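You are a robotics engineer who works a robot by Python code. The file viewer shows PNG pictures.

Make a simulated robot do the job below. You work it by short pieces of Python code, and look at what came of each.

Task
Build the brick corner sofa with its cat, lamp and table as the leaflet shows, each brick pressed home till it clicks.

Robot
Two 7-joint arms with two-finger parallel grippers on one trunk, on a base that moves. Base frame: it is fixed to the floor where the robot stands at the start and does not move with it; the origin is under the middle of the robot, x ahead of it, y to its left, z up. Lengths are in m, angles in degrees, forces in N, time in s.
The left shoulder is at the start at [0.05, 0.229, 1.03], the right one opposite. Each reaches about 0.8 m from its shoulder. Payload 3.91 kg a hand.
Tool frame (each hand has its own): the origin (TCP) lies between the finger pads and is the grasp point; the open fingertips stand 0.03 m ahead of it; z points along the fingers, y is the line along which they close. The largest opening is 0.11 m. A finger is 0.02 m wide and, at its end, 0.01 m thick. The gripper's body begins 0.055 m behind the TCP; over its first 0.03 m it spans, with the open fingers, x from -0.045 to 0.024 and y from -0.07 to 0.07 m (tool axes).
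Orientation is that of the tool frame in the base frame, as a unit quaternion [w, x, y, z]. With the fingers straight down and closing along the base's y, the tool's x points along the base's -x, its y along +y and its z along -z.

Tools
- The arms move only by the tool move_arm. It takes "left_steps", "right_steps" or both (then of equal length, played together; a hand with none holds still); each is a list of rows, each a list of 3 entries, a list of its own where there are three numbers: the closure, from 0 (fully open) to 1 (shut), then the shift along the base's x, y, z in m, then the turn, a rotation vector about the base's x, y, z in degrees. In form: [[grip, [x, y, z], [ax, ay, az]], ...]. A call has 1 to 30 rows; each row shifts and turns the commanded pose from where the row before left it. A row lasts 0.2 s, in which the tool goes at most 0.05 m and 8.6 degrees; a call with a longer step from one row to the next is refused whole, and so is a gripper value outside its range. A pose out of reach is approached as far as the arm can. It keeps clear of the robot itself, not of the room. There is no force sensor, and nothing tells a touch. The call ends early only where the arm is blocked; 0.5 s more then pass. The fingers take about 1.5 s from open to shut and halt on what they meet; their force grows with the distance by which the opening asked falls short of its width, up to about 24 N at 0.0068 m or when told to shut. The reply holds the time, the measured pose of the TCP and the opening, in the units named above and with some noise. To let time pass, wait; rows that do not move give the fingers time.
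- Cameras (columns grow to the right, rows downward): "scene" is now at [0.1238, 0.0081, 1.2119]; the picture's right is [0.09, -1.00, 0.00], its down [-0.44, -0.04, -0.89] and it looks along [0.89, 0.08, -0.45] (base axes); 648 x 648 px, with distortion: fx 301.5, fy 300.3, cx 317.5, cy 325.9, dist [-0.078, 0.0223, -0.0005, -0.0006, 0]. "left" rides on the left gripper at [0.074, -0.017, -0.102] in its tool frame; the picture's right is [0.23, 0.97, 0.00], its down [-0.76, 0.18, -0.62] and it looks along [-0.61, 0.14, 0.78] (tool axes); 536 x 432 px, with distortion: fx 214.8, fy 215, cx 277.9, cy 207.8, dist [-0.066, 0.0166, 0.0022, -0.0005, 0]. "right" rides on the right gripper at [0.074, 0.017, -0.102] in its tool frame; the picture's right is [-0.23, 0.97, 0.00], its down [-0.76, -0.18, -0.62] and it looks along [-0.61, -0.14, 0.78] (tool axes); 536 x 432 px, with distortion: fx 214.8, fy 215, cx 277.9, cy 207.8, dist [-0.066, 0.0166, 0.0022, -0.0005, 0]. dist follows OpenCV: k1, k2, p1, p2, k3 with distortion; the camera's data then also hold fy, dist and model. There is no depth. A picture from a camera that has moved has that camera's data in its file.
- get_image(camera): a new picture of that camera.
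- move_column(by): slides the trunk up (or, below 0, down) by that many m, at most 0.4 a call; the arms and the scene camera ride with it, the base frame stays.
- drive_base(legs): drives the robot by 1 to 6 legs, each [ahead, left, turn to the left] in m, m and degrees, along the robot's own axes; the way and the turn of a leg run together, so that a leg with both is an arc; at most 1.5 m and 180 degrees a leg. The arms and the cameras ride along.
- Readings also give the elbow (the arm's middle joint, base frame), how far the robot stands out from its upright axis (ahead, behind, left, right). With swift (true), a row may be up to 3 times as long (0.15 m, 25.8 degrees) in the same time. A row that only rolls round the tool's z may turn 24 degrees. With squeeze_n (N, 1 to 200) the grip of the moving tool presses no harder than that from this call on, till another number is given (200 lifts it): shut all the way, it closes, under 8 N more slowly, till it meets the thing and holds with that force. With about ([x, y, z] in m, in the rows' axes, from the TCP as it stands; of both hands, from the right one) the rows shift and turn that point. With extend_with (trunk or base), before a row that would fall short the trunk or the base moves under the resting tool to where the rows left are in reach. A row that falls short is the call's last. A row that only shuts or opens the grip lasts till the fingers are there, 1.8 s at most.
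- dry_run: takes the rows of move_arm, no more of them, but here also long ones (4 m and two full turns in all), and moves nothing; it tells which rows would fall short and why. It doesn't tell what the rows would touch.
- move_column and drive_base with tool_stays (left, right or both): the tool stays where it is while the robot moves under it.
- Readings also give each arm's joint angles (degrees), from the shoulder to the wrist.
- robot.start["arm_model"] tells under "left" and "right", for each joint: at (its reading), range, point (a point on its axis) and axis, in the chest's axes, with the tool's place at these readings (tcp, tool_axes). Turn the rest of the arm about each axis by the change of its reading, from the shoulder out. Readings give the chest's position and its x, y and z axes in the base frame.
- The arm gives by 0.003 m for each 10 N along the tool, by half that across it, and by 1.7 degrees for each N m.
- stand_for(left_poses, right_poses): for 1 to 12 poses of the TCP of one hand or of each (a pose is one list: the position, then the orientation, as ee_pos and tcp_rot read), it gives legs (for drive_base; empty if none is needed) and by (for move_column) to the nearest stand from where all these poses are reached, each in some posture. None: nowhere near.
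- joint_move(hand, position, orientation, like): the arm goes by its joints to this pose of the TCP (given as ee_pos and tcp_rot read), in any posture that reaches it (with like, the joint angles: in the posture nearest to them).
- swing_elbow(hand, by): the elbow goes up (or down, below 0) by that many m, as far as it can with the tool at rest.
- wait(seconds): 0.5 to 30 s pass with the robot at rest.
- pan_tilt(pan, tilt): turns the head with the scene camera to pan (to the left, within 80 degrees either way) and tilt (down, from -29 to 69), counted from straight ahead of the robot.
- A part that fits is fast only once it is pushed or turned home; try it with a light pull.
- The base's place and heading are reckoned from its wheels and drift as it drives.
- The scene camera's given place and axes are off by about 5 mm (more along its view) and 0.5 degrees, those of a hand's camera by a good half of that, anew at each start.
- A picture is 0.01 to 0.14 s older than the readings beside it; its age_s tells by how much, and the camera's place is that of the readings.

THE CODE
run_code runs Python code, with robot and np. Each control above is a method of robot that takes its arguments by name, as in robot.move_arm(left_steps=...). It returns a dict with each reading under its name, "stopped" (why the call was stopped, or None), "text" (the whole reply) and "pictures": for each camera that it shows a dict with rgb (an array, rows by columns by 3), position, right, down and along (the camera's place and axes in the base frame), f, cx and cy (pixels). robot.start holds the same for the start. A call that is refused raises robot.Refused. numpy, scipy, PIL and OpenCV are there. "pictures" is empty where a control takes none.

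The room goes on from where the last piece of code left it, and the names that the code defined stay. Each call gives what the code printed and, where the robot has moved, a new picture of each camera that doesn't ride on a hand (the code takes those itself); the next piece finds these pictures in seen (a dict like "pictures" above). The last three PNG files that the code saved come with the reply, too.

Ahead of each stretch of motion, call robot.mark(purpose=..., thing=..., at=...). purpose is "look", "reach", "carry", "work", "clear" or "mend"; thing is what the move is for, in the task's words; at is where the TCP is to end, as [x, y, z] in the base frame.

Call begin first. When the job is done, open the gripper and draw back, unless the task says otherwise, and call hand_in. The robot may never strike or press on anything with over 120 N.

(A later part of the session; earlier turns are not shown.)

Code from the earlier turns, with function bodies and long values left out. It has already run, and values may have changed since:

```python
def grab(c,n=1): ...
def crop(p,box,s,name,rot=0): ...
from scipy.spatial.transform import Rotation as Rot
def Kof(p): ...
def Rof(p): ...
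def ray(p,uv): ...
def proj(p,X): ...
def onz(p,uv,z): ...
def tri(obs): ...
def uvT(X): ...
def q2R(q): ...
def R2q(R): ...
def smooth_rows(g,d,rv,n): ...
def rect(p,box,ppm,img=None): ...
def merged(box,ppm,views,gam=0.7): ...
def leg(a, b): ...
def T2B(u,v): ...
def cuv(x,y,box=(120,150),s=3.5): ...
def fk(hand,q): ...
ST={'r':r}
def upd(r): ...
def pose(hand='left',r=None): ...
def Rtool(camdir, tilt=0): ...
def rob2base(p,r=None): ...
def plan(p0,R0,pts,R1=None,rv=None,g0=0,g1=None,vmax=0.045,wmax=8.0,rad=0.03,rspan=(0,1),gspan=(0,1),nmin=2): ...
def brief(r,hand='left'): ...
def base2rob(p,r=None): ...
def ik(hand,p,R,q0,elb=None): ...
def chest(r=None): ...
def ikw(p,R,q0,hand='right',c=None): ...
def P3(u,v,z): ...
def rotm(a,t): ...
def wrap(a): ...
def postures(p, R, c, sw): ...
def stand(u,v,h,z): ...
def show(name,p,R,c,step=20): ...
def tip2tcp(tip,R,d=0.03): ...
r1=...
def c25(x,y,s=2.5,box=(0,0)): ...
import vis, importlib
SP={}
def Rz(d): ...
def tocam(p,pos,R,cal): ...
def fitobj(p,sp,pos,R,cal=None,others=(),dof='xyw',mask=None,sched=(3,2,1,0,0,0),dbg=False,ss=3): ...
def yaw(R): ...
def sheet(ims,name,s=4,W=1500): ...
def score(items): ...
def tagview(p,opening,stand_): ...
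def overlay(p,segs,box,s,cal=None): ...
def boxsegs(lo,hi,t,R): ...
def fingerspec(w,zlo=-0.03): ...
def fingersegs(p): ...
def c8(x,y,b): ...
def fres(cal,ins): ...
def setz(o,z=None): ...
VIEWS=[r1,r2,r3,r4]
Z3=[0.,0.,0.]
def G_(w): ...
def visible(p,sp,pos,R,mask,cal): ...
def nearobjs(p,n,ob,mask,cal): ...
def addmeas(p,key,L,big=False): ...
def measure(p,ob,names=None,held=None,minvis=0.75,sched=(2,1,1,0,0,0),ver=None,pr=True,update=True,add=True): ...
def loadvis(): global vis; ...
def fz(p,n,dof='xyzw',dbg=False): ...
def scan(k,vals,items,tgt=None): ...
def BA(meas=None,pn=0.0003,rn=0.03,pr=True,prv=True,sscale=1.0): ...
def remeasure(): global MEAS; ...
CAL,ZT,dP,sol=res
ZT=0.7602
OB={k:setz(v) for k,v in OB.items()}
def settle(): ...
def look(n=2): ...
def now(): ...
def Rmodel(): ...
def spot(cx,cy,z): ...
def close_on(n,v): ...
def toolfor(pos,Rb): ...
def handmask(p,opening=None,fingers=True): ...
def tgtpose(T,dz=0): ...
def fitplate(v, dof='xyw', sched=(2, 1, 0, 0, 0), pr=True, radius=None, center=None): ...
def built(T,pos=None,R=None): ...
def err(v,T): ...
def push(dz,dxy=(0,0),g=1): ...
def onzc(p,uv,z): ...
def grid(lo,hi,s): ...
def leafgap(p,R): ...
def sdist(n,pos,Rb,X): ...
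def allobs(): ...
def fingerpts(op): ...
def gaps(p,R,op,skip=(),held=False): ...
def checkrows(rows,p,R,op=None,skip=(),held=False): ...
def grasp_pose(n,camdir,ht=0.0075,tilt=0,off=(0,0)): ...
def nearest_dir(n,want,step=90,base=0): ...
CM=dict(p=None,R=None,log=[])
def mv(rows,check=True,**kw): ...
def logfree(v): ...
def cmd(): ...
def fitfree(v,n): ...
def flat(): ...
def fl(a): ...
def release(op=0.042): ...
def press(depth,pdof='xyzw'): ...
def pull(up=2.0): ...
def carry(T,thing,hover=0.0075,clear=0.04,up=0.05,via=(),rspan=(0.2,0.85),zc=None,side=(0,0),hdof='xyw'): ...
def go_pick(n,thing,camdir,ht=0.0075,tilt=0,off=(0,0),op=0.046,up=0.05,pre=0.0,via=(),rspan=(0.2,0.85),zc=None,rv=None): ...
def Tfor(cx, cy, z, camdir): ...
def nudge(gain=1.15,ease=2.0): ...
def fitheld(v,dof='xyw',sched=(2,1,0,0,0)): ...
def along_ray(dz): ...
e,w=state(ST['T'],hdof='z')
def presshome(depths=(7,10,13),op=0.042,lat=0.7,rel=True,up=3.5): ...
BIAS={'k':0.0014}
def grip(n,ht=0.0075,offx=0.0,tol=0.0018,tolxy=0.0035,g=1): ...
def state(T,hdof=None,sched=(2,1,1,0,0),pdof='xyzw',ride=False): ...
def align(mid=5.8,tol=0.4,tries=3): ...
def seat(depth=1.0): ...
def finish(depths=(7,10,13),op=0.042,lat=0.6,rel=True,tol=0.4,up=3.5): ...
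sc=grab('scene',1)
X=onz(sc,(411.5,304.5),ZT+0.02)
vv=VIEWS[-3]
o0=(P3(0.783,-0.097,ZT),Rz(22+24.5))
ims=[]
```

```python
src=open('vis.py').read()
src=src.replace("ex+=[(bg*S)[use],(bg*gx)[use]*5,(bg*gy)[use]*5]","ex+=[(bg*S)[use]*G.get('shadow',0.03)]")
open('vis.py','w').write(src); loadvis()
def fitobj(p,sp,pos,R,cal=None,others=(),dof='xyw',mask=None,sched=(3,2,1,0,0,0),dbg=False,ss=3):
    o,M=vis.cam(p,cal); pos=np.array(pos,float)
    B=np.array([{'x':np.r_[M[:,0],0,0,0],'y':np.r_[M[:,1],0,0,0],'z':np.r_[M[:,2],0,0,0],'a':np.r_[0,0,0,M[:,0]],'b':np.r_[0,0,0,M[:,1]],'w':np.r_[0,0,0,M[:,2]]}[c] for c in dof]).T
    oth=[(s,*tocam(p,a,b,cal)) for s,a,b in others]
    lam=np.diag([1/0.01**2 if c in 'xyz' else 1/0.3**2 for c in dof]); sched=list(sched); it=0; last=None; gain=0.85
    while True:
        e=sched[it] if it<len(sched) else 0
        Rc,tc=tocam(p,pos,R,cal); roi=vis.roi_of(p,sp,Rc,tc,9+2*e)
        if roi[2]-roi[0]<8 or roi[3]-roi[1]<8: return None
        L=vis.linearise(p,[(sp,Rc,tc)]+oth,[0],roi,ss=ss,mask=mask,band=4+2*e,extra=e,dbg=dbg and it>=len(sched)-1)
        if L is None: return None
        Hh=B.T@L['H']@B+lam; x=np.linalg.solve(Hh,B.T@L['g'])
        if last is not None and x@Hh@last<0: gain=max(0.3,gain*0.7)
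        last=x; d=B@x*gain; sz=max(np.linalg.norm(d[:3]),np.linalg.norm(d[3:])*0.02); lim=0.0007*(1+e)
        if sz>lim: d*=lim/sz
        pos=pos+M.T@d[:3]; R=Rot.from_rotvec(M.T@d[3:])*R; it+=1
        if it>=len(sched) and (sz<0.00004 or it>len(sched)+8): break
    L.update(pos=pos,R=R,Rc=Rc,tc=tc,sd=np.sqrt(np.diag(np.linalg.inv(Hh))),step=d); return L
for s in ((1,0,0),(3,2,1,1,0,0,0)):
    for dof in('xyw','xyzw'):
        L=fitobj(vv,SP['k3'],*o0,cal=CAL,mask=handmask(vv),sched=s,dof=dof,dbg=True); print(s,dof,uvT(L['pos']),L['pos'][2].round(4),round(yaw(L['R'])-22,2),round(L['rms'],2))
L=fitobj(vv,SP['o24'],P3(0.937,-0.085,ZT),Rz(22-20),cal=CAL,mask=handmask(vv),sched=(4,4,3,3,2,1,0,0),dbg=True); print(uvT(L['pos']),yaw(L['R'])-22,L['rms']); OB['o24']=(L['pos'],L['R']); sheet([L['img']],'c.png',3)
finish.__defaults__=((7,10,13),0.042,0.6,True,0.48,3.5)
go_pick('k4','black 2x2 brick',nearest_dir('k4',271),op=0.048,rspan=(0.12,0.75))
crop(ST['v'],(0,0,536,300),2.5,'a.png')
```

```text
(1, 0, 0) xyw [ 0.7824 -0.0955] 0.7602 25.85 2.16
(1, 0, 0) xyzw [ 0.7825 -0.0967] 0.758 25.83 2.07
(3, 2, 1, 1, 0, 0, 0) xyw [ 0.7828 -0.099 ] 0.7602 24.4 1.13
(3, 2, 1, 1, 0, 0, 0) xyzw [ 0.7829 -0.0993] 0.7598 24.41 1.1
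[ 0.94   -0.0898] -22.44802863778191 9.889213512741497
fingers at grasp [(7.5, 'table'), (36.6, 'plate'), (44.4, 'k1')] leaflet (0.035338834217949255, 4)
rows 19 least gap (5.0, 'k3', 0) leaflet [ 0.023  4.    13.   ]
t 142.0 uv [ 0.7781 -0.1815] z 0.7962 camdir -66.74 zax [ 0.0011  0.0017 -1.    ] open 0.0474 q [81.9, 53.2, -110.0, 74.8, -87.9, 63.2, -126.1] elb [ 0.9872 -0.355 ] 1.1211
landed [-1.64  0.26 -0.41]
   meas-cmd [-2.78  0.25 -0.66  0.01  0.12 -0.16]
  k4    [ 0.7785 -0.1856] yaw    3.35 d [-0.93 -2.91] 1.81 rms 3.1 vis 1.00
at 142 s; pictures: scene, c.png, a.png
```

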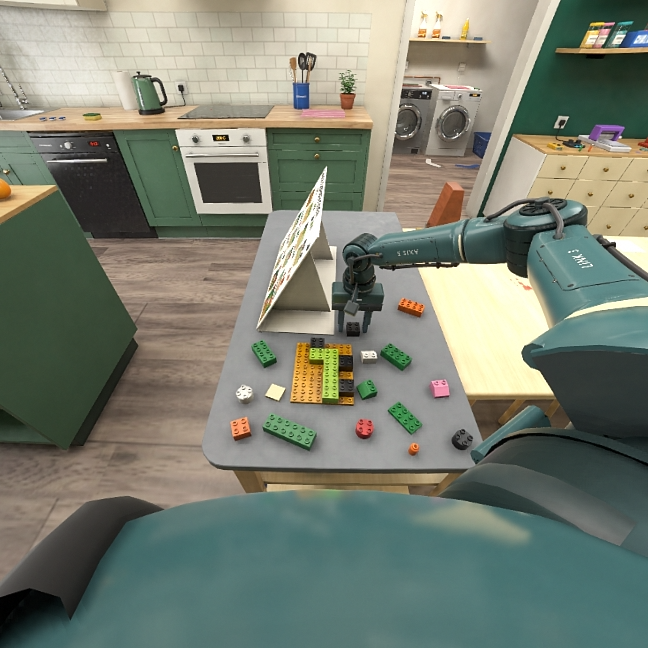

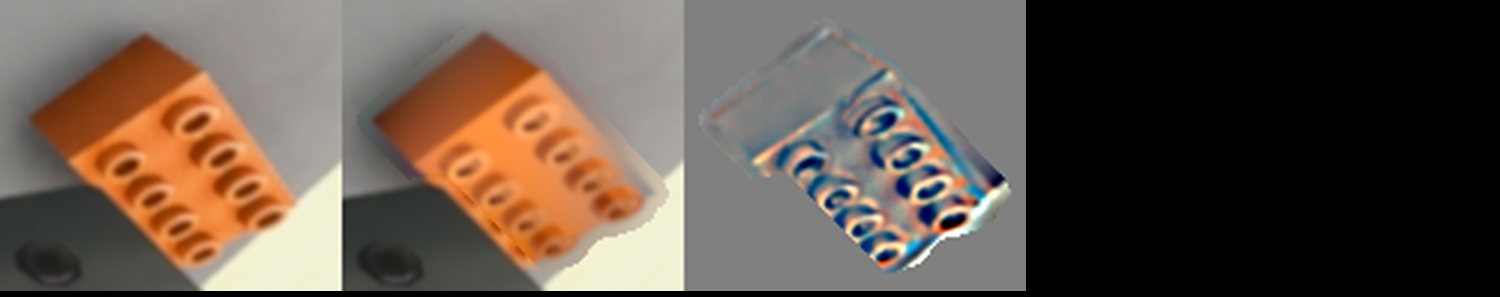

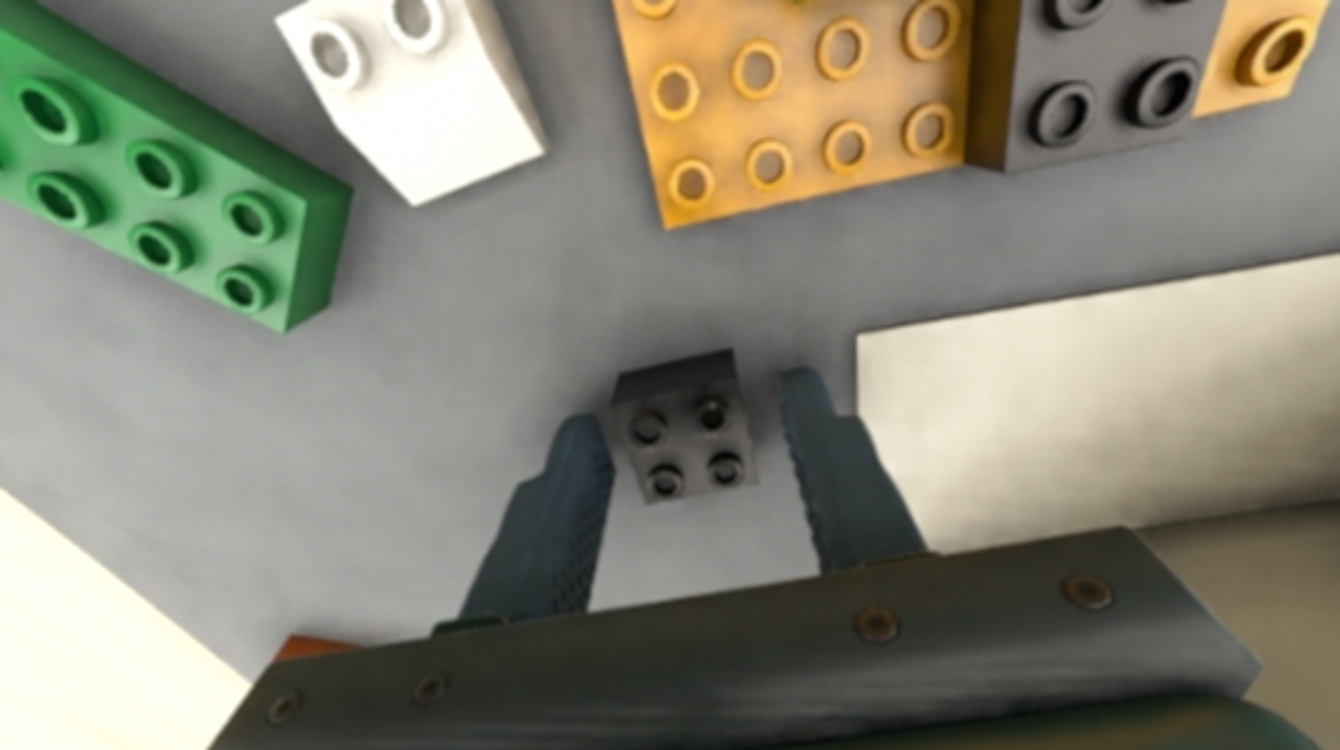

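```python
def multifit(v,n,pos,Rb,dof='xyw',starts=None,scheds=((1,0,0),(3,2,1,1,0,0))):
    m=handmask(v); ob=allobs(); ob[n]=(pos,Rb); oth=nearobjs(v,n,ob,m,CAL); out=[]
    for s in scheds:
        for d in starts or [(0,0),(0.0018,0),(-0.0018,0),(0,0.0018),(0,-0.0018)][:5 if s[0]==1 else 1]:
            L=fitobj(v,SP[n],pos+[d[0],d[1],0],Rb,cal=CAL,others=oth,mask=m,dof=dof,sched=s,dbg=True)
            if L: out.append(L)
    return min(out,key=lambda L:L['rms'])
def tablez(v,n):
    # table height as this picture sees it, from the plate and from other coloured bricks
    m=handmask(v); zs=[]; keep=OB['plate']
    if visible(v,SP['plate'],*OB['plate'],m,CAL)[0]>0.11:
        for k in range(3): L=fitplate(v,'xyzw',sched=(3,2,1,0,0) if k==0 else (0,0),pr=False); OB['plate']=(L['pos'],L['R'])
        zs.append(('plate',round(L['pos'][2]*1000,2),round(L['sd'][2]*1000,2),round(L['rms'],1))); OB['plate']=keep
    for k in OB:
        if k in(n,'plate') or k[0]=='k' or visible(v,SP[k],*OB[k],m,CAL)[0]<0.7: continue
        L=fitobj(v,SP[k],*OB[k],cal=CAL,others=nearobjs(v,k,allobs(),m,CAL),mask=m,dof='xyzw',sched=(3,2,1,0,0)); zs.append((k,round(L['pos'][2]*1000,2),round(L['sd'][2]*1000,2),round(L['rms'],1)))
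    print('table z by',[(a,float(b),float(c),float(d)) for a,b,c,d in zs]); return zs
def fitfree(v,n):
    L=multifit(v,n,*OB[n]); OB[n]=(L['pos'],L['R']); L=multifit(v,n,L['pos'],L['R'],'xyzw',starts=[(0,0)],scheds=((1,0,0),))
    t,R=v['tcp']; print(n,'free z',round(L['pos'][2]*1000,2),'+-',round(L['sd'][2]*1000,2),'rms',round(L['rms'],1),'in tool',(R.inv().apply(L['pos']-t)*1000).round(2),'yaw off',round((yaw(L['R'])-yaw(R)+45)%90-45,2)); ST['Lf']=L; return L
OB['k4']=(P3(0.779,-0.183,ZT),Rz(22+1.5))
L=fitfree(ST['v'],'k4'); tablez(ST['v'],'k4'); sheet([L['img']],'a.png',4)
```

```text
k4 free z 760.5 +- 0.27 rms 2.3 in tool [ 0.45 -0.99 36.79] yaw off 0.76
table z by [('g24b', 760.45, 0.05, 4.0), ('ws', 760.4, 0.03, 3.7)]
at 142 s; pictures: a.png
```

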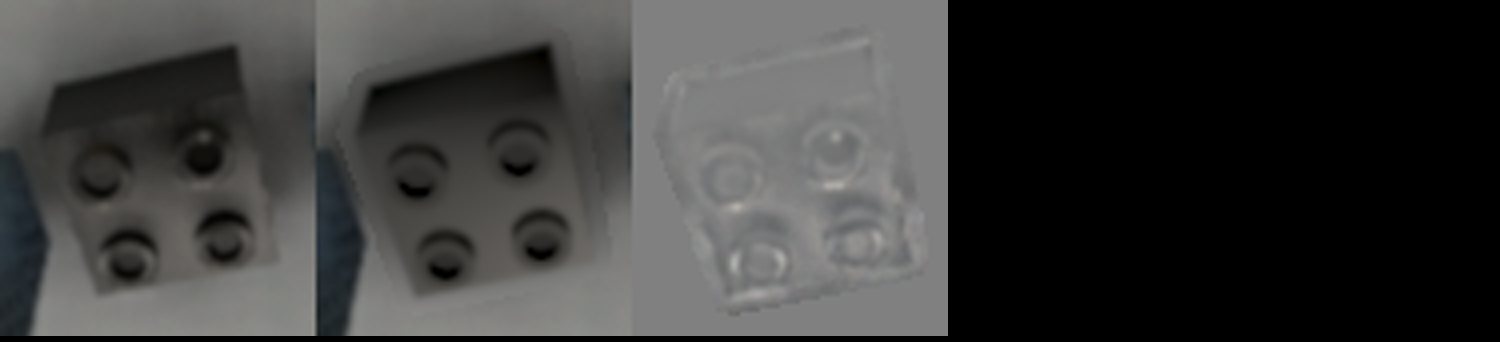

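```python
def grip(n,ht=0.0075,offx=0.0,tol=0.0018,tolxy=0.004,g=1):
    def meas(v):
        L=fitfree(v,n); zs=[(L['pos'][2]*1000,max(L['sd'][2]*1000*3,0.3))]+[(z,max(3*s,0.25)) for k,z,s,r_ in tablez(v,n) if r_<9.5]
        zz=np.array(zs); med=np.median(zz[:,0]); wgt=1/(zz[:,1]**2+(zz[:,0]-med)**2); z=(zz[:,0]*wgt).sum()/wgt.sum()/1000
        L=multifit(v,n,np.r_[L['pos'][:2],z],L['R'],starts=[(0,0)],scheds=((1,0,0),)); print('table z used',round(z*1000,2)); return L['pos'],L['R']
    v=ST['v']; b,Rb=meas(v); t,R=v['tcp']
    xd=R.as_matrix()[:,0]*[1,1,0]; xd/=np.linalg.norm(xd); want=tip2tcp(b+xd*offx+[0,0,ht],R); d=want-t
    if abs(d[2])>tol or np.linalg.norm(d[:2])>tolxy:
        print('trim',(d*1000).round(1)); mv([[ST['g'],fl(d),Z3]],check=False); v=look(); b,Rb=meas(v); t,R=v['tcp']
    r=mv([[g,Z3,Z3]],check=False); print('opening',r['right_opening'])
    ob=R.inv().apply(b-t); ob[1]=0
    dy=0 if SP[n]['kind']=='round' else (yaw(Rb)-yaw(R)+45)%90-45
    ST['held']=(n,ob,R.inv()*Rz(yaw(Rb)-dy)); OB.pop(n); print('held',(ob*1000).round(2))
measure(ST['v'],OB,names=['ws','g24b'],minvis=0.6)
grip('k4')
carry(Tfor(1,7,0,270),'black 2x2 brick',side=(-0.0005,0),up=0.035,clear=0.025)
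crop(ST['v'],(0,0,536,300),2.5,'a.png')
e,w=ST['e']; assert np.hypot(e[0],e[1])<4
ok=finish()
crop(ST['v'],(0,0,536,300),2.5,'b.png')
```

```text
ws    [ 0.8118 -0.264 ] yaw -174.83 d [-0.05 -1.1 ] -0.03 rms 3.8 vis 0.88
  g24b  [ 0.8745 -0.2642] yaw  -44.45 d [-0.1  -1.23] -0.08 rms 4.1 vis 0.76
k4 free z 760.09 +- 0.27 rms 2.3 in tool [ 0.3  -1.01 37.2 ] yaw off 0.93
table z by [('g24b', 760.44, 0.05, 4.1), ('ws', 760.43, 0.03, 3.7)]
table z used 760.42
opening 0.0306
held [ 0.4   0.   36.87]
camdir -89.9 fingers at target [(3.1, 'plate'), (6.6, 'l24b'), (7.8, 'ws')] opened [(2.6, 'ws'), (3.1, 'plate'), (6.6, 'l24b')] leaflet (0.029359057465694505, 4)
rows 4 least gap (0.8, 'l24b', 3) leaflet [0.017 4.    2.   ]
Traceback (most recent call last):
  File "code76", line 17, in <module>
    carry(Tfor(1,7,0,270),'black 2x2 brick',side=(-0.0005,0),up=0.035,clear=0.025)
    ~~~~~^^^^^^^^^^^^^^^^^^^^^^^^^^^^^^^^^^^^^^^^^^^^^^^^^^^^^^^^^^^^^^^^^^^^^^^^^
  File "code57", line 24, in carry
    try: checkrows(rows,p,R,op=ST['r']['right_opening']+0.001,held=True)
         ~~~~~~~~~^^^^^^^^^^^^^^^^^^^^^^^^^^^^^^^^^^^^^^^^^^^^^^^^^^^^^^
  File "code52", line 39, in checkrows
    if min(worst)[0]<1.0 or min(lg)[0]<0.008: raise RuntimeError('too close: %s'%worst)
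                                              ^^^^^^^^^^^^^^^^^^^^^^^^^^^^^^^^^^^^^^^^^
RuntimeError: too close: [(7.4, 'table', 0), (14.3, 'table', 0), (24.9, 'table', 1), (26.8, 'plate', 1), (19.8, 'ws', 2), (2.3, 'l24b', 2), (1.0, 'l24b', 3), (0.8, 'l24b', 3)]
at 143 s; pictures: scene
```

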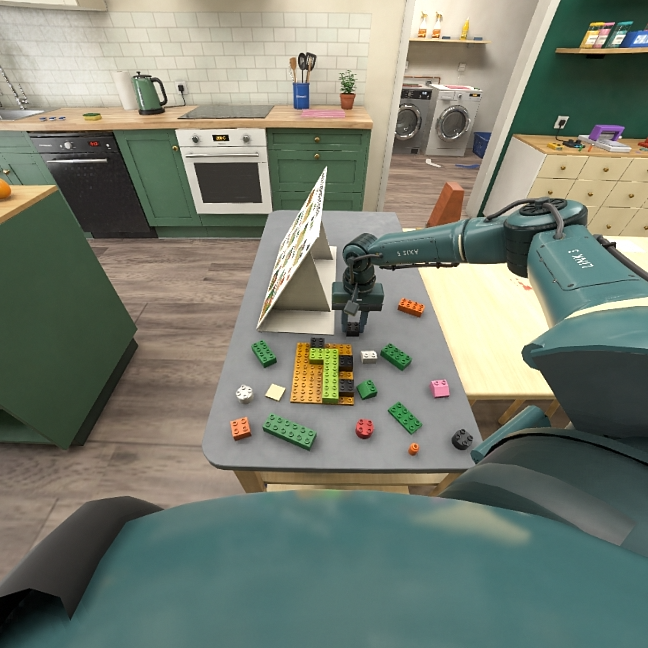

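```python
_plan=plan
def plan(*a,**k):
    k.setdefault('nmin',7 if len(a[2])>1 else 2); return _plan(*a,**k)
carry(Tfor(1,7,0,270),'black 2x2 brick',side=(-0.002,0.0015),up=0.035,clear=0.025)
crop(ST['v'],(0,0,536,300),2.5,'a.png')
e,w=ST['e']; assert np.hypot(e[0],e[1])<6
ok=finish(op=0.039)
crop(ST['v'],(0,0,536,300),2.5,'b.png')
```

```text
camdir -89.9 fingers at target [(3.1, 'plate'), (6.6, 'l24b'), (7.8, 'ws')] opened [(2.6, 'ws'), (3.1, 'plate'), (6.6, 'l24b')] leaflet (0.029359057465694505, 4)
rows 7 least gap (2.9, 'l24b', 5) leaflet [0.017 4.    3.   ]
t 144.7 uv [ 0.7597 -0.2416] z 0.8111 camdir -67.83 zax [-0.0033  0.0022 -1.    ] open 0.0306 q [86.8, 56.7, -113.8, 91.8, -93.0, 63.6, -110.7] elb [ 1.0061 -0.3571] 1.1323
plate [ 710.14 -309.3 ] z 760.83 yaw 90.13 up [-0.  0.] rms 6.8 sd [0.01 0.01 0.02 0.01]
held k4 [ 0.54  0.06 36.87] change [ 0.14  0.06 -0.  ] rot [-0.    0.   -0.05] rms 2.4 sd [0.03 0.03 0.13]
brick - target (model X,Y,Z mm) [-3.03  1.39  6.85] rot [ 0.04  0.03 -0.08]
   reported z 810.95 deflection -0.02
   meas-cmd [-2.8   1.51 -0.31  0.05 -0.01  0.02]
plate [ 711.38 -309.97] z 759.53 yaw 90.19 up [-0.  0.] rms 6.8 sd [0.01 0.   0.02 0.01]
brick - target (model X,Y,Z mm) [-0.35 -0.2   6.15] rot [ 0.01  0.04 -0.1 ]
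   reported z 808.95 deflection -1.03
   cmd [ 2.53 -1.24] -1.05 got [ 2.68 -1.59 -0.7 ]
plate [ 709.42 -310.85] z 760.31 yaw 90.28 up [-0.  0.] rms 7.2 sd [0.01 0.01 0.02 0.01]
brick - target (model X,Y,Z mm) [ 0.22 -0.04  3.07] rot [-0.1   0.14 -0.1 ]
   reported z 806.65 deflection 1.82
plate [ 709.49 -310.9 ] z 760.68 yaw 90.08 up [-0. -0.] rms 6.8 sd [0.01 0.   0.02 0.01]
held k4 [ 0.54  0.06 36.8 ] change [-0.    0.   -0.07] rot [0. 0. 0.] rms 2.4 sd [0.05]
brick - target (model X,Y,Z mm) [ 0.21 -0.04 -0.08] rot [ 0.02  0.13 -0.11]
   reported z 803.87 deflection 7.04
plate [ 712.12 -308.81] z 763.77 yaw 90.18 up [-0.0012 -0.0003] rms 7.0 sd [0.01 0.01 0.02 0.02 0.01 0.01]
held k4 [ 0.54  0.06 36.82] change [-0.    0.   -0.05] rot [0. 0. 0.] rms 2.5 sd [0.05]
brick - target (model X,Y,Z mm) [ 0.2  -0.03 -0.07] rot [-0.02  0.09 -0.06]
   reported z 807.01 deflection -0.32
hand rose 3.14
HOLDS
plate [ 710.48 -309.6 ] z 760.33 yaw 90.17 up [ 0. -0.] rms 9.6 sd [0.01 0.01 0.03 0.02]
at 148 s; pictures: scene, a.png, b.png
```

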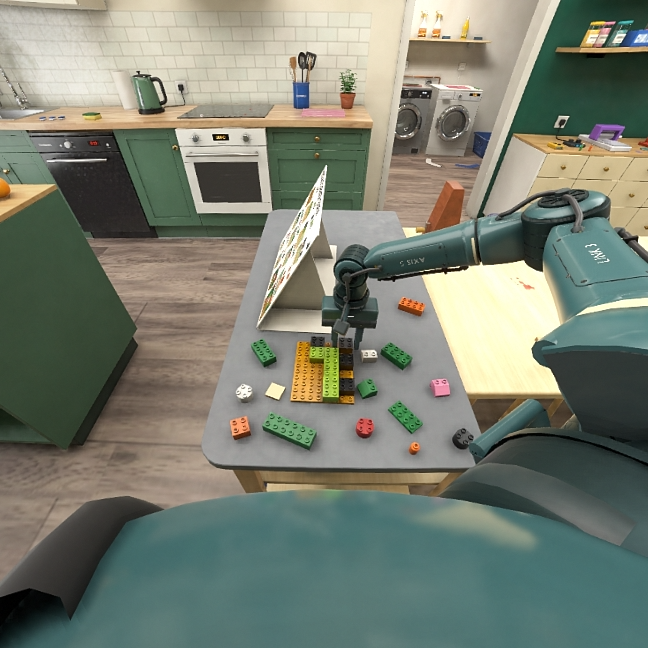

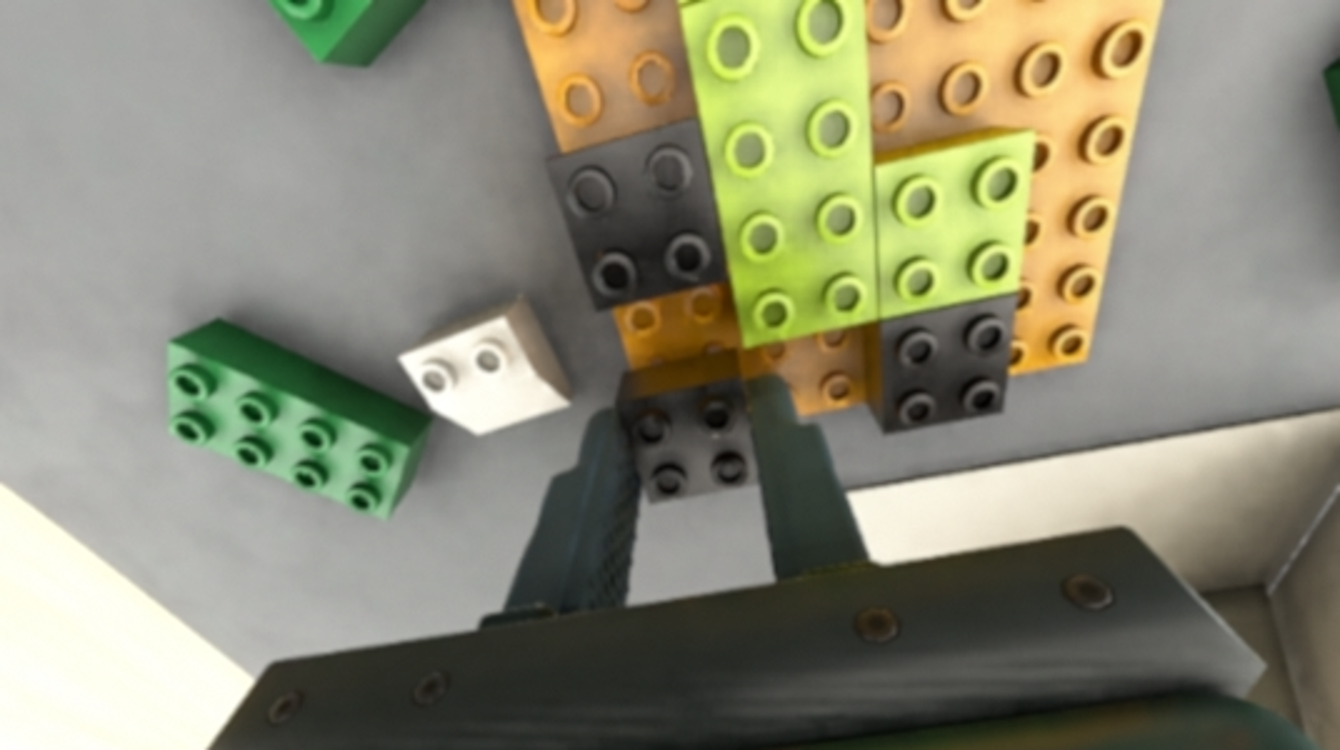

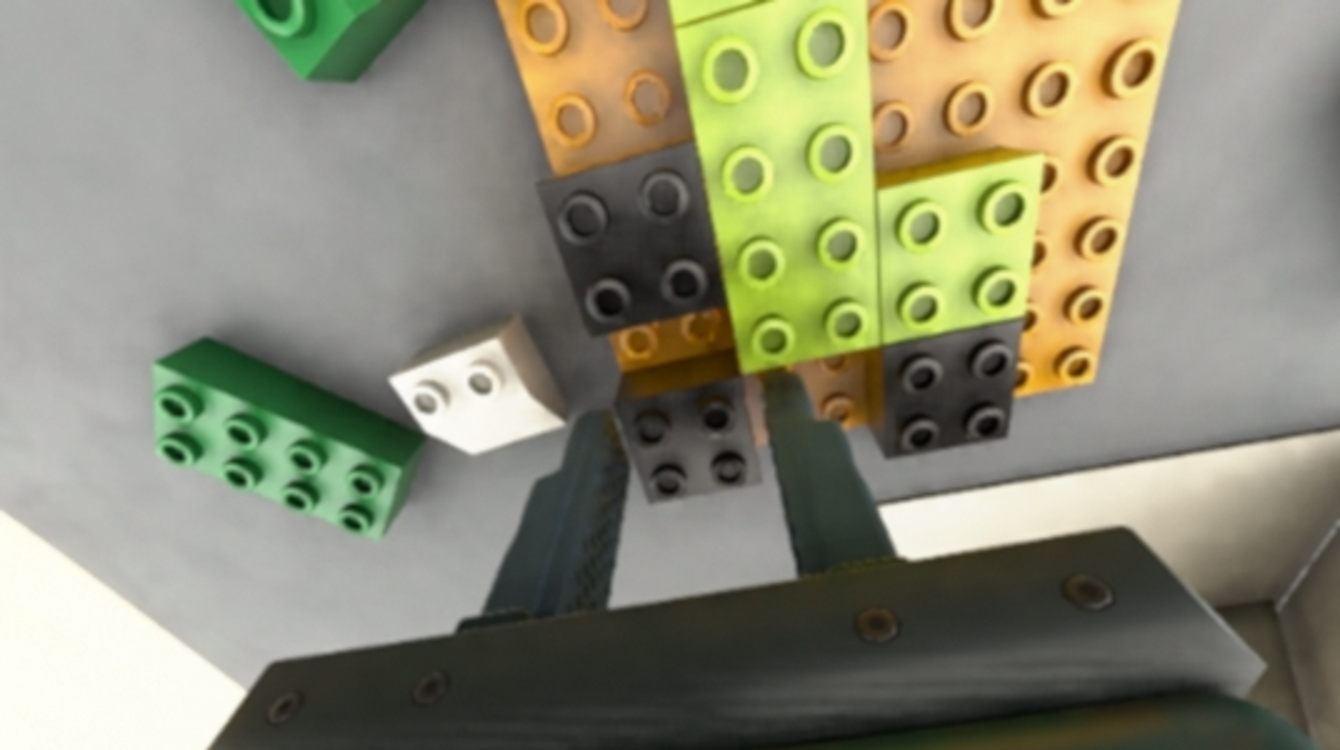

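```python
m=handmask(r1); tmp={}
for n,uv,a in(('g26',(643,402),-21),('tile',(554,290),-18),('gp',(955,279),-51),('pink',(1117,138),10),('o22',(524,426),15),('wr',(473,335),0),('kr',(1102,330),20),('g24a',(420,136),-53)):
    X=onzc(r1,c25(*uv),ZT+SP[n].get('h',0.0192)*0.85); X[2]=ZT; best=None
    for da in ((0,) if n in OB else (0,30,60)):
        L=fitobj(r1,SP[n],X,Rz(22+a+da),cal=CAL,mask=m,sched=(3,2,1,0,0),dbg=True)
        if best is None or L['rms']<best['rms']: best=L
    tmp[n]=best; print(n,uvT(best['pos']),round(yaw(best['R'])-22,1),round(best['rms'],1),(uvT(OB[n][0]-best['pos'])*1000).round(1) if n in OB else '', round(wrap(yaw(OB[n][1])-yaw(best['R'])),1) if n in OB else '')
sheet([tmp[n]['img'] for n in('o22','wr','kr')],'a.png',4)
dd=np.mean([OB[n][0]-tmp[n]['pos'] for n in('g26','tile','gp')],0)
for n in('o22','wr','kr'): OB[n]=(tmp[n]['pos']+dd,tmp[n]['R'])
tg,Rg=grasp_pose('g26',nearest_dir('g26',249),0.009,8); print(gaps(tg,Rg,0.11,skip=('g26',)))
```

```text
g26 [ 0.6518 -0.4563] -20.2 2.8 [1.8 0.4] -0.5
tile [ 0.6123 -0.3701] -18.8 4.2 [1.8 1.3] 0.3
gp [ 0.8725 -0.4128] -50.6 2.9 [2.2 0. ] -0.6
pink [ 0.9551 -0.3468] 9.2 3.3 [1.1 2.1] 0.6
o22 [ 0.5607 -0.4571] 21.8 5.3  
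wr [ 0.5527 -0.3838] 68.0 5.2  
kr [ 0.9713 -0.4581] 40.4 2.6  
g24a [ 0.5715 -0.2733] -53.2 4.0 [2.6 1.2] 0.7
[(7.6, 'table'), (9.0, 'o22'), (36.2, 'wr')]
at 148 s; pictures: a.png
```

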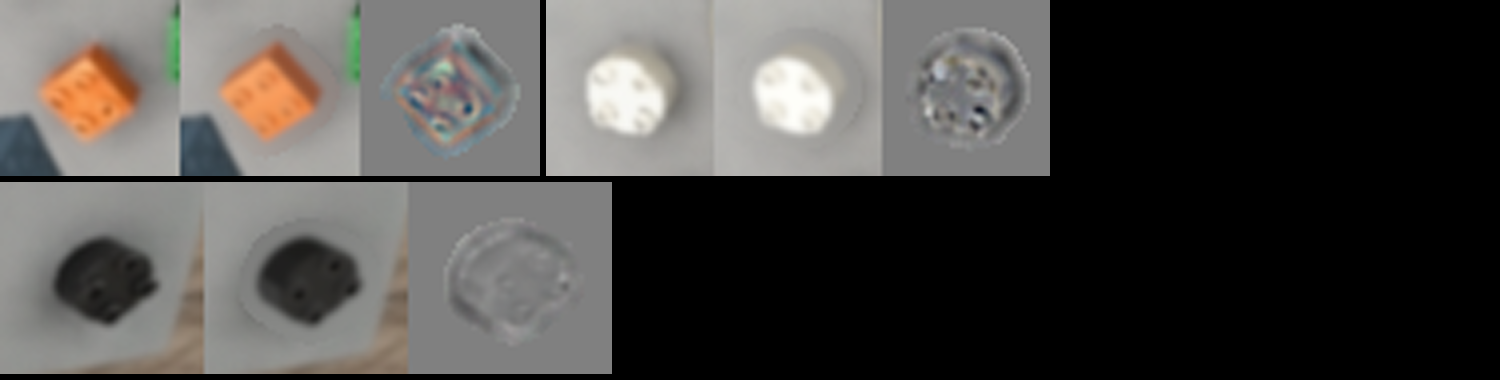

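```python
def go_pick(n,thing,camdir,ht=0.0075,tilt=0,off=(0,0),op=0.046,up=0.05,pre=0.0,via=(),rspan=(0.2,0.85),zc=None,rv=None,nmin=7,gspan=(0.25,0.6)):
    tg,Rg=grasp_pose(n,camdir,ht,tilt,off); p,R=cmd(); print('fingers at grasp',gaps(tg,Rg,op,skip=(n,)),'leaflet',leafgap(tg,Rg))
    zc=zc or max(p[2]+up,tg[2]+0.05); z1=zc if np.linalg.norm((tg-p)[:2])<0.12 else max(tg[2]+0.055,zc-0.02)
    rows=plan(p,R,[np.r_[p[:2],zc],*via,np.r_[tg[:2],z1],tg+[0,0,pre]],Rg,rv=rv,g0=ST['g'],g1=G_(op),rspan=rspan,gspan=gspan,vmax=0.04,rad=0.025,nmin=nmin)
    checkrows(rows,p,R); robot.mark(purpose='reach',thing=thing,at=fl(tg))
    r=mv(rows); v=look(); brief(r,'right'); print('landed',((v['tcp'][0]-tg)*1000).round(2)); ST['v']=v; logfree(v)
    old=OB[n]; L=multifit(v,n,*OB[n]); OB[n]=(L['pos'],L['R']); ST['ims']=[L['img']]
    print(n,'moved by',(uvT(L['pos']-old[0])*1000).round(1),round(wrap(yaw(L['R'])-yaw(old[1])),1),'rms',round(L['rms'],1)); return v
go_pick('g26','green 2x6 brick',nearest_dir('g26',249),ht=0.009,tilt=8,op=0.11,up=0.06,nmin=13,gspan=(0.22,0.55))
crop(ST['v'],(0,0,536,300),2.5,'a.png')
```

```text
fingers at grasp [(7.6, 'table'), (9.0, 'o22'), (36.2, 'wr')] leaflet (np.float64(0.2222473671979126), 0)
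rows 13 least gap (3.3, 'k4', 0) leaflet [0.021 4.    1.   ]
t 151.0 uv [ 0.6522 -0.4584] z 0.799 camdir -89.11 zax [-0.0039  0.141  -0.99  ] open 0.1099 q [81.4, 32.8, -115.3, 118.5, -116.7, 74.6, -32.5] elb [ 0.8807 -0.3401] 1.1094
landed [-0.67  0.73  0.53]
   meas-cmd [-2.31  0.78  0.31 -0.06  0.15 -0.19]
g26 moved by [ 0.3 -0.2] 0.1 rms 3.6
at 151 s; pictures: scene, a.png
```

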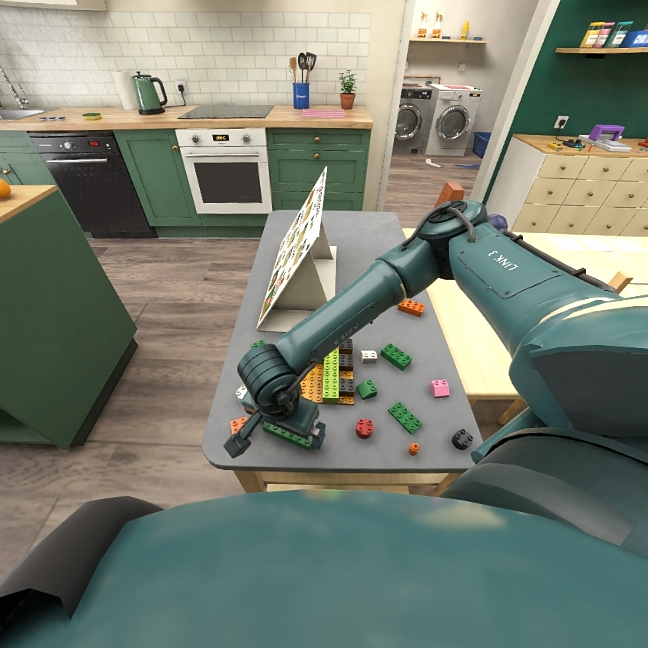

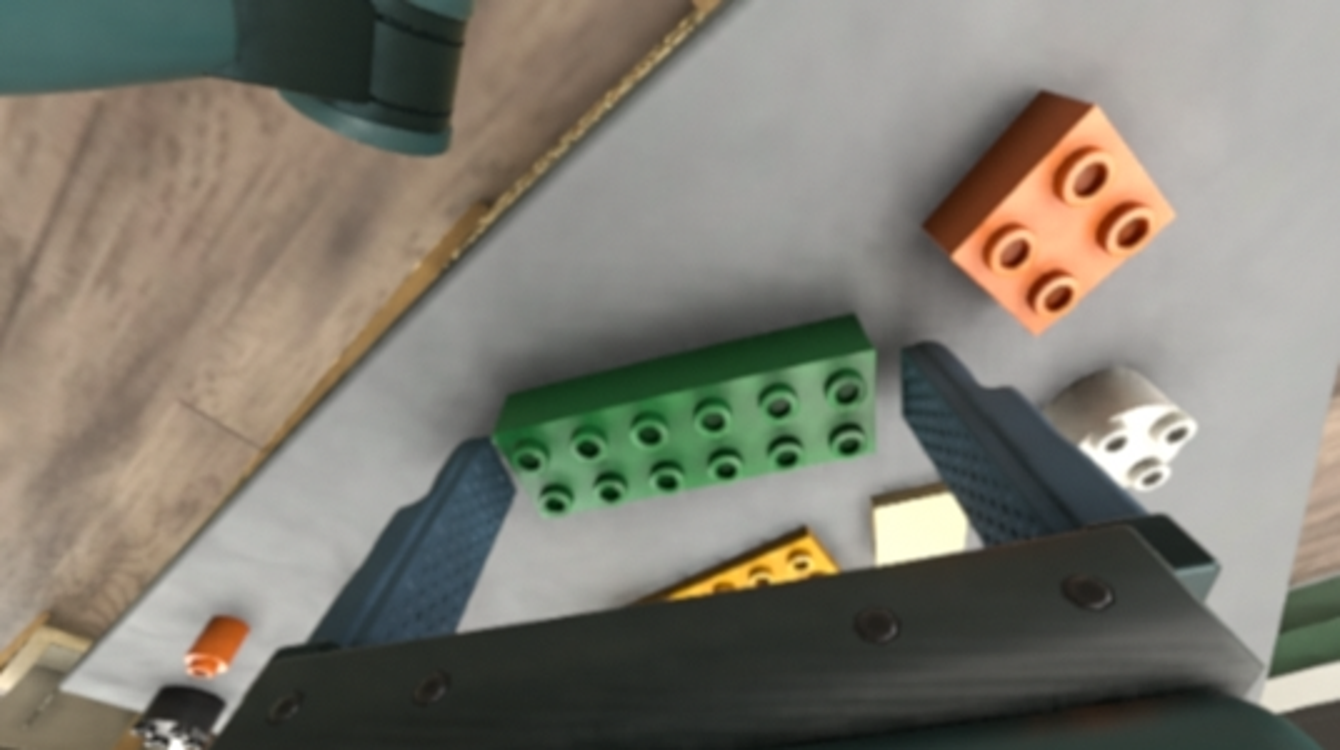

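```python
measure(ST['v'],OB,names=['o22','wr'],minvis=0.6,sched=(3,2,1,0,0))
grip('g26',ht=0.009)
H1=0.0192
carry(Tfor(1,5,H1,270),'green 2x6 brick',clear=0.025,up=0.06)
crop(ST['v'],(0,0,536,300),2.5,'a.png')
```

```text
o22   [ 0.5621 -0.4567] yaw   22.55 d [-0.53 -0.3 ] 0.75 rms 6.0 vis 1.00
g26 free z 760.7 +- 0.04 rms 3.6 in tool [ 2.41 -1.02 38.78] yaw off 0.34
table z by [('o11', 760.14, 0.72, 8.4), ('o22', 760.88, 0.05, 5.9)]
table z used 760.78
opening 0.0946
held [ 2.47  0.   38.69]
camdir -89.8 fingers at target [(3.7, 'k4'), (3.8, 'k1'), (10.7, 'l22')] opened [(3.7, 'k4'), (3.8, 'k1'), (10.7, 'l22')] leaflet (0.02615692169589369, 4)
rows 10 least gap (3.7, 'k1', 9) leaflet [0.024 4.    8.   ]
t 154.4 uv [ 0.7271 -0.2455] z 0.8323 camdir -67.93 zax [-0.0542  0.1303 -0.99  ] open 0.0946 q [89.1, 54.0, -114.0, 97.6, -102.9, 64.1, -98.5] elb [ 0.9882 -0.3521] 1.1464
plate [ 710.33 -308.27] z 759.83 yaw 90.19 up [ 0. -0.] rms 5.9 sd [0.01 0.01 0.02 0.01]
held g26 [ 2.42 -0.   38.7 ] change [-0.05 -0.    0.01] rot [0.   0.   0.31] rms 3.2 sd [0.01 0.01 0.02]
brick - target (model X,Y,Z mm) [-1.54  0.35  7.51] rot [-0.    0.23  0.23]
   reported z 831.59 deflection -0.37
   meas-cmd [-2.69  2.66 -0.57  0.2   0.12 -0.09]
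at 154 s; pictures: scene, a.png
```

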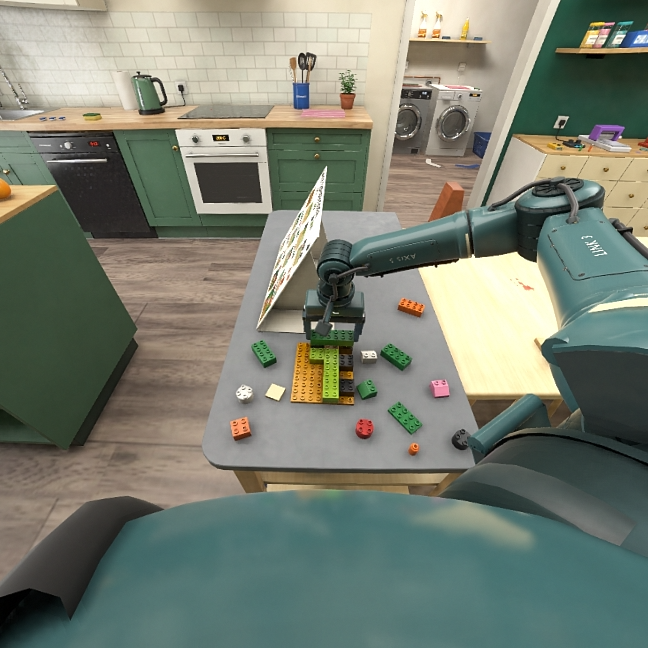

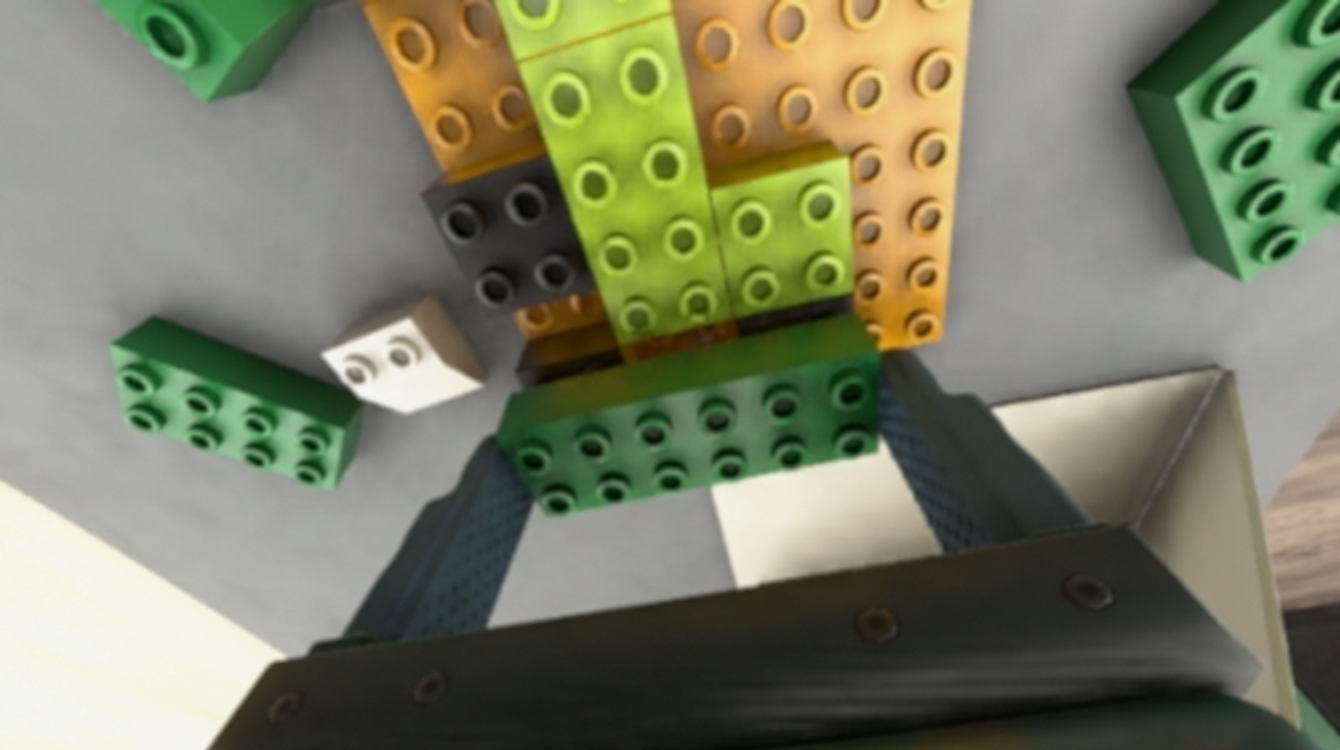

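```python
ok=finish(depths=(10,13),op=0.108)
crop(ST['v'],(0,0,536,300),2.5,'b.png')
```

```text
plate [ 711.23 -309.57] z 759.76 yaw 90.22 up [ 0. -0.] rms 6.4 sd [0.01 0.01 0.02 0.01]
brick - target (model X,Y,Z mm) [-0.31 -0.83  6.56] rot [0.01 0.15 0.22]
   reported z 830.58 deflection 0.34
   cmd [ 1.04 -0.21] -1.71 got [ 1.23 -1.18 -0.95]
plate [ 711.24 -309.57] z 759.8 yaw 90.22 up [ 0. -0.] rms 6.2 sd [0.01 0.01 0.02 0.01]
brick - target (model X,Y,Z mm) [-0.14 -0.82  6.48] rot [-0.    0.13  0.23]
   reported z 830.54 deflection 0.3
   cmd [0.19 0.68] 0 got [ 0.17  0.01 -0.08]
plate [ 710.39 -309.36] z 761.25 yaw 90.16 up [ 0. -0.] rms 6.8 sd [0.01 0.01 0.02 0.01]
brick - target (model X,Y,Z mm) [1.   0.3  6.34] rot [-0.09  0.14  0.25]
   reported z 831.83 deflection 1.6
   cmd [0.08 0.67] 0 got [ 1.13  1.12 -0.14]
NO ALIGN
at 156 s; pictures: scene, b.png
```

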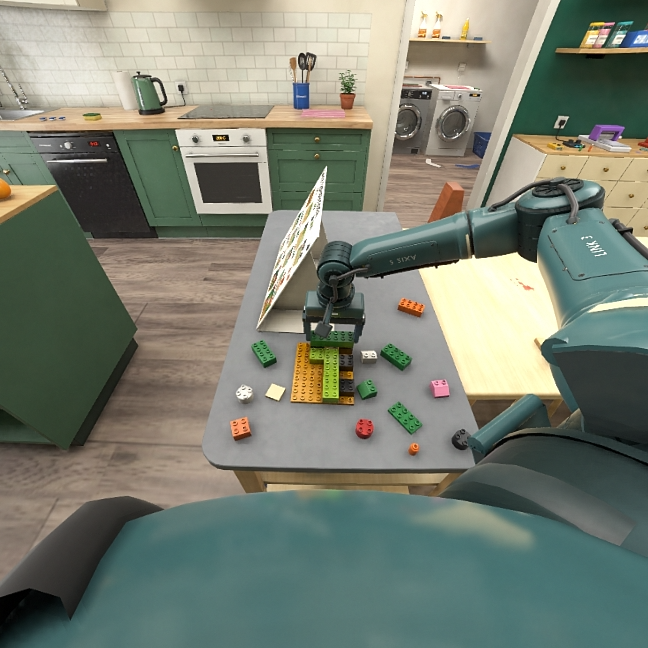

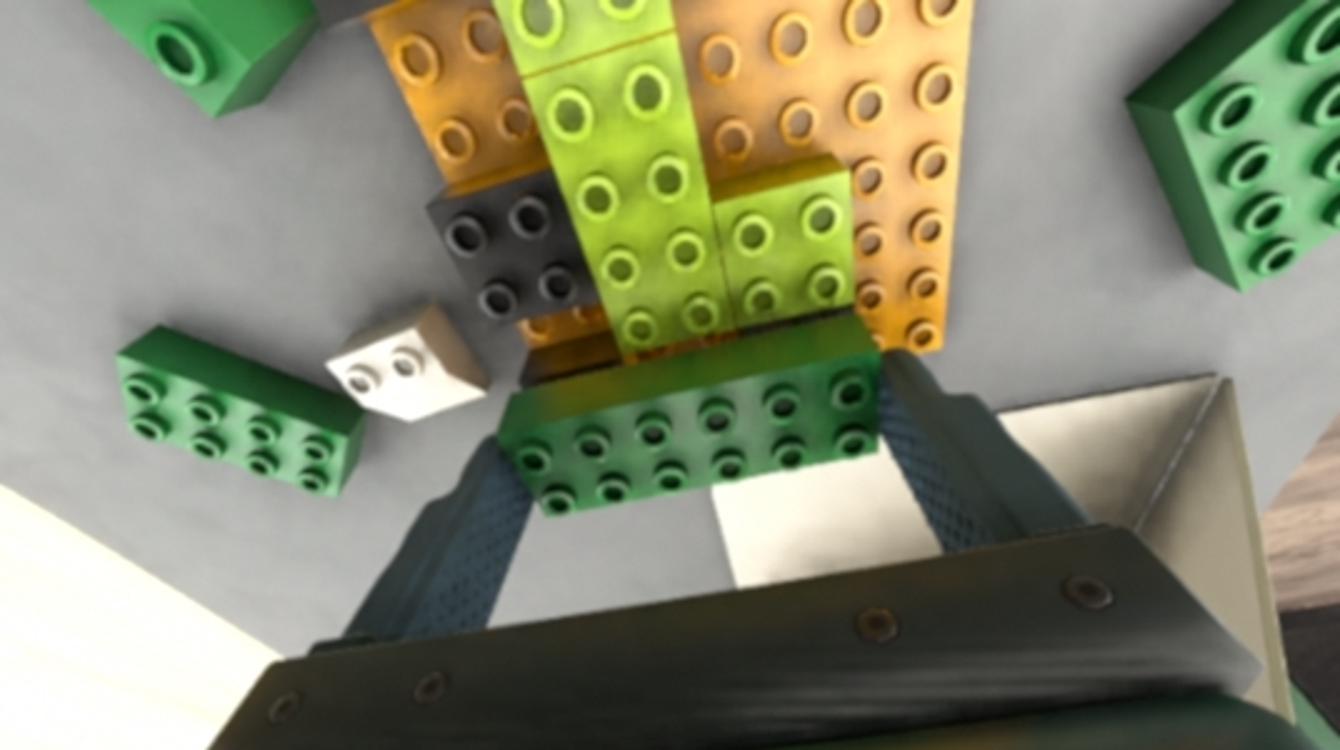

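```python
def seat(depth=1.5,gain=0.8):
    e,w=ST['e']; ST['zfree']=CM['p'][2]-e[2]/1000; Rm=Rmodel()
    c=-e[:2]*gain if np.hypot(e[0],e[1])>0.35 else np.zeros(2); d1=min(0,5.2-e[2])
    rows=[[1,fl(Rm.apply([c[0],c[1],d1])/1000),Z3],[1,[0,0,float(depth-e[2]-d1)/1000],Z3]]
    mv(rows,check=False); e2,w2=state(ST['T']); print('   seat cmd',c.round(2),'got',(e2-e).round(2),'chest',ST['r']['chest position']); return e2,w2
print(ST['r']['chest position'])
e,w=seat()
```

```text
[0.9839, -0.4814, 1.1558]
plate [ 711.53 -309.68] z 759.68 yaw 90.27 up [ 0. -0.] rms 6.1 sd [0.01 0.01 0.02 0.01]
brick - target (model X,Y,Z mm) [ 0.25 -0.03  3.61] rot [-0.08  0.21  0.07]
   reported z 827.54 deflection 2.14
   seat cmd [-0.8  -0.24] got [-0.74 -0.33 -2.72] chest [0.9829, -0.4807, 1.1567]
at 157 s; pictures: scene
```

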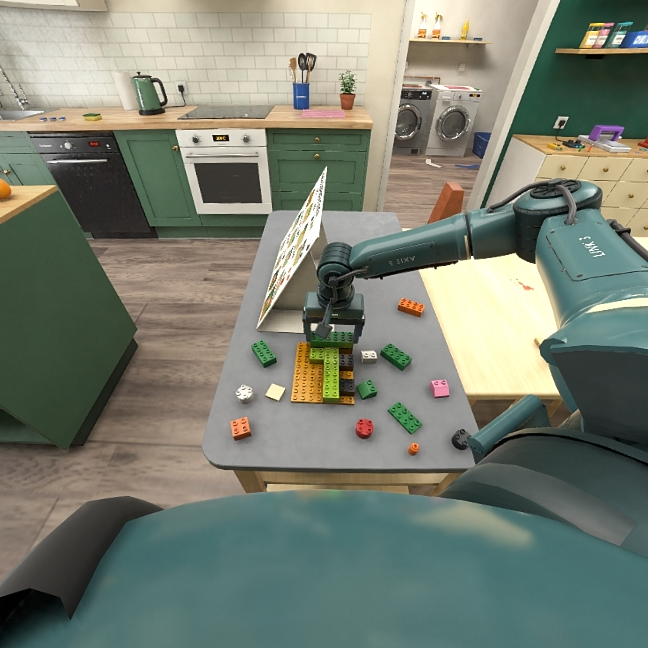

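```python
ok=presshome(depths=(10,13),op=0.108)
crop(ST['v'],(0,0,536,300),2.5,'b.png')
```

```text
plate [ 710.81 -308.04] z 760.67 yaw 90.3 up [ 0. -0.] rms 6.6 sd [0.01 0.01 0.02 0.01]
held g26 [ 2.4  -0.   38.58] change [-0.02  0.   -0.11] rot [0. 0. 0.] rms 3.4 sd [0.02]
brick - target (model X,Y,Z mm) [ 0.15 -0.12  0.15] rot [-0.02  0.54  0.09]
   reported z 825.05 deflection 11.16
plate [ 710.42 -309.33] z 763.53 yaw 90.3 up [-0.002   0.0013] rms 7.1 sd [0.01 0.01 0.02 0.03 0.02 0.01]
held g26 [ 2.4  -0.   38.56] change [-0.02  0.   -0.14] rot [0. 0. 0.] rms 3.6 sd [0.01]
brick - target (model X,Y,Z mm) [ 0.14  0.01 -0.03] rot [-0.1   0.38  0.06]
   reported z 827.64 deflection 0.24
hand rose 2.59
HOLDS
plate [ 710.93 -309.02] z 760.41 yaw 90.36 up [0. 0.] rms 6.8 sd [0.01 0.01 0.02 0.01]
at 159 s; pictures: scene, b.png
```

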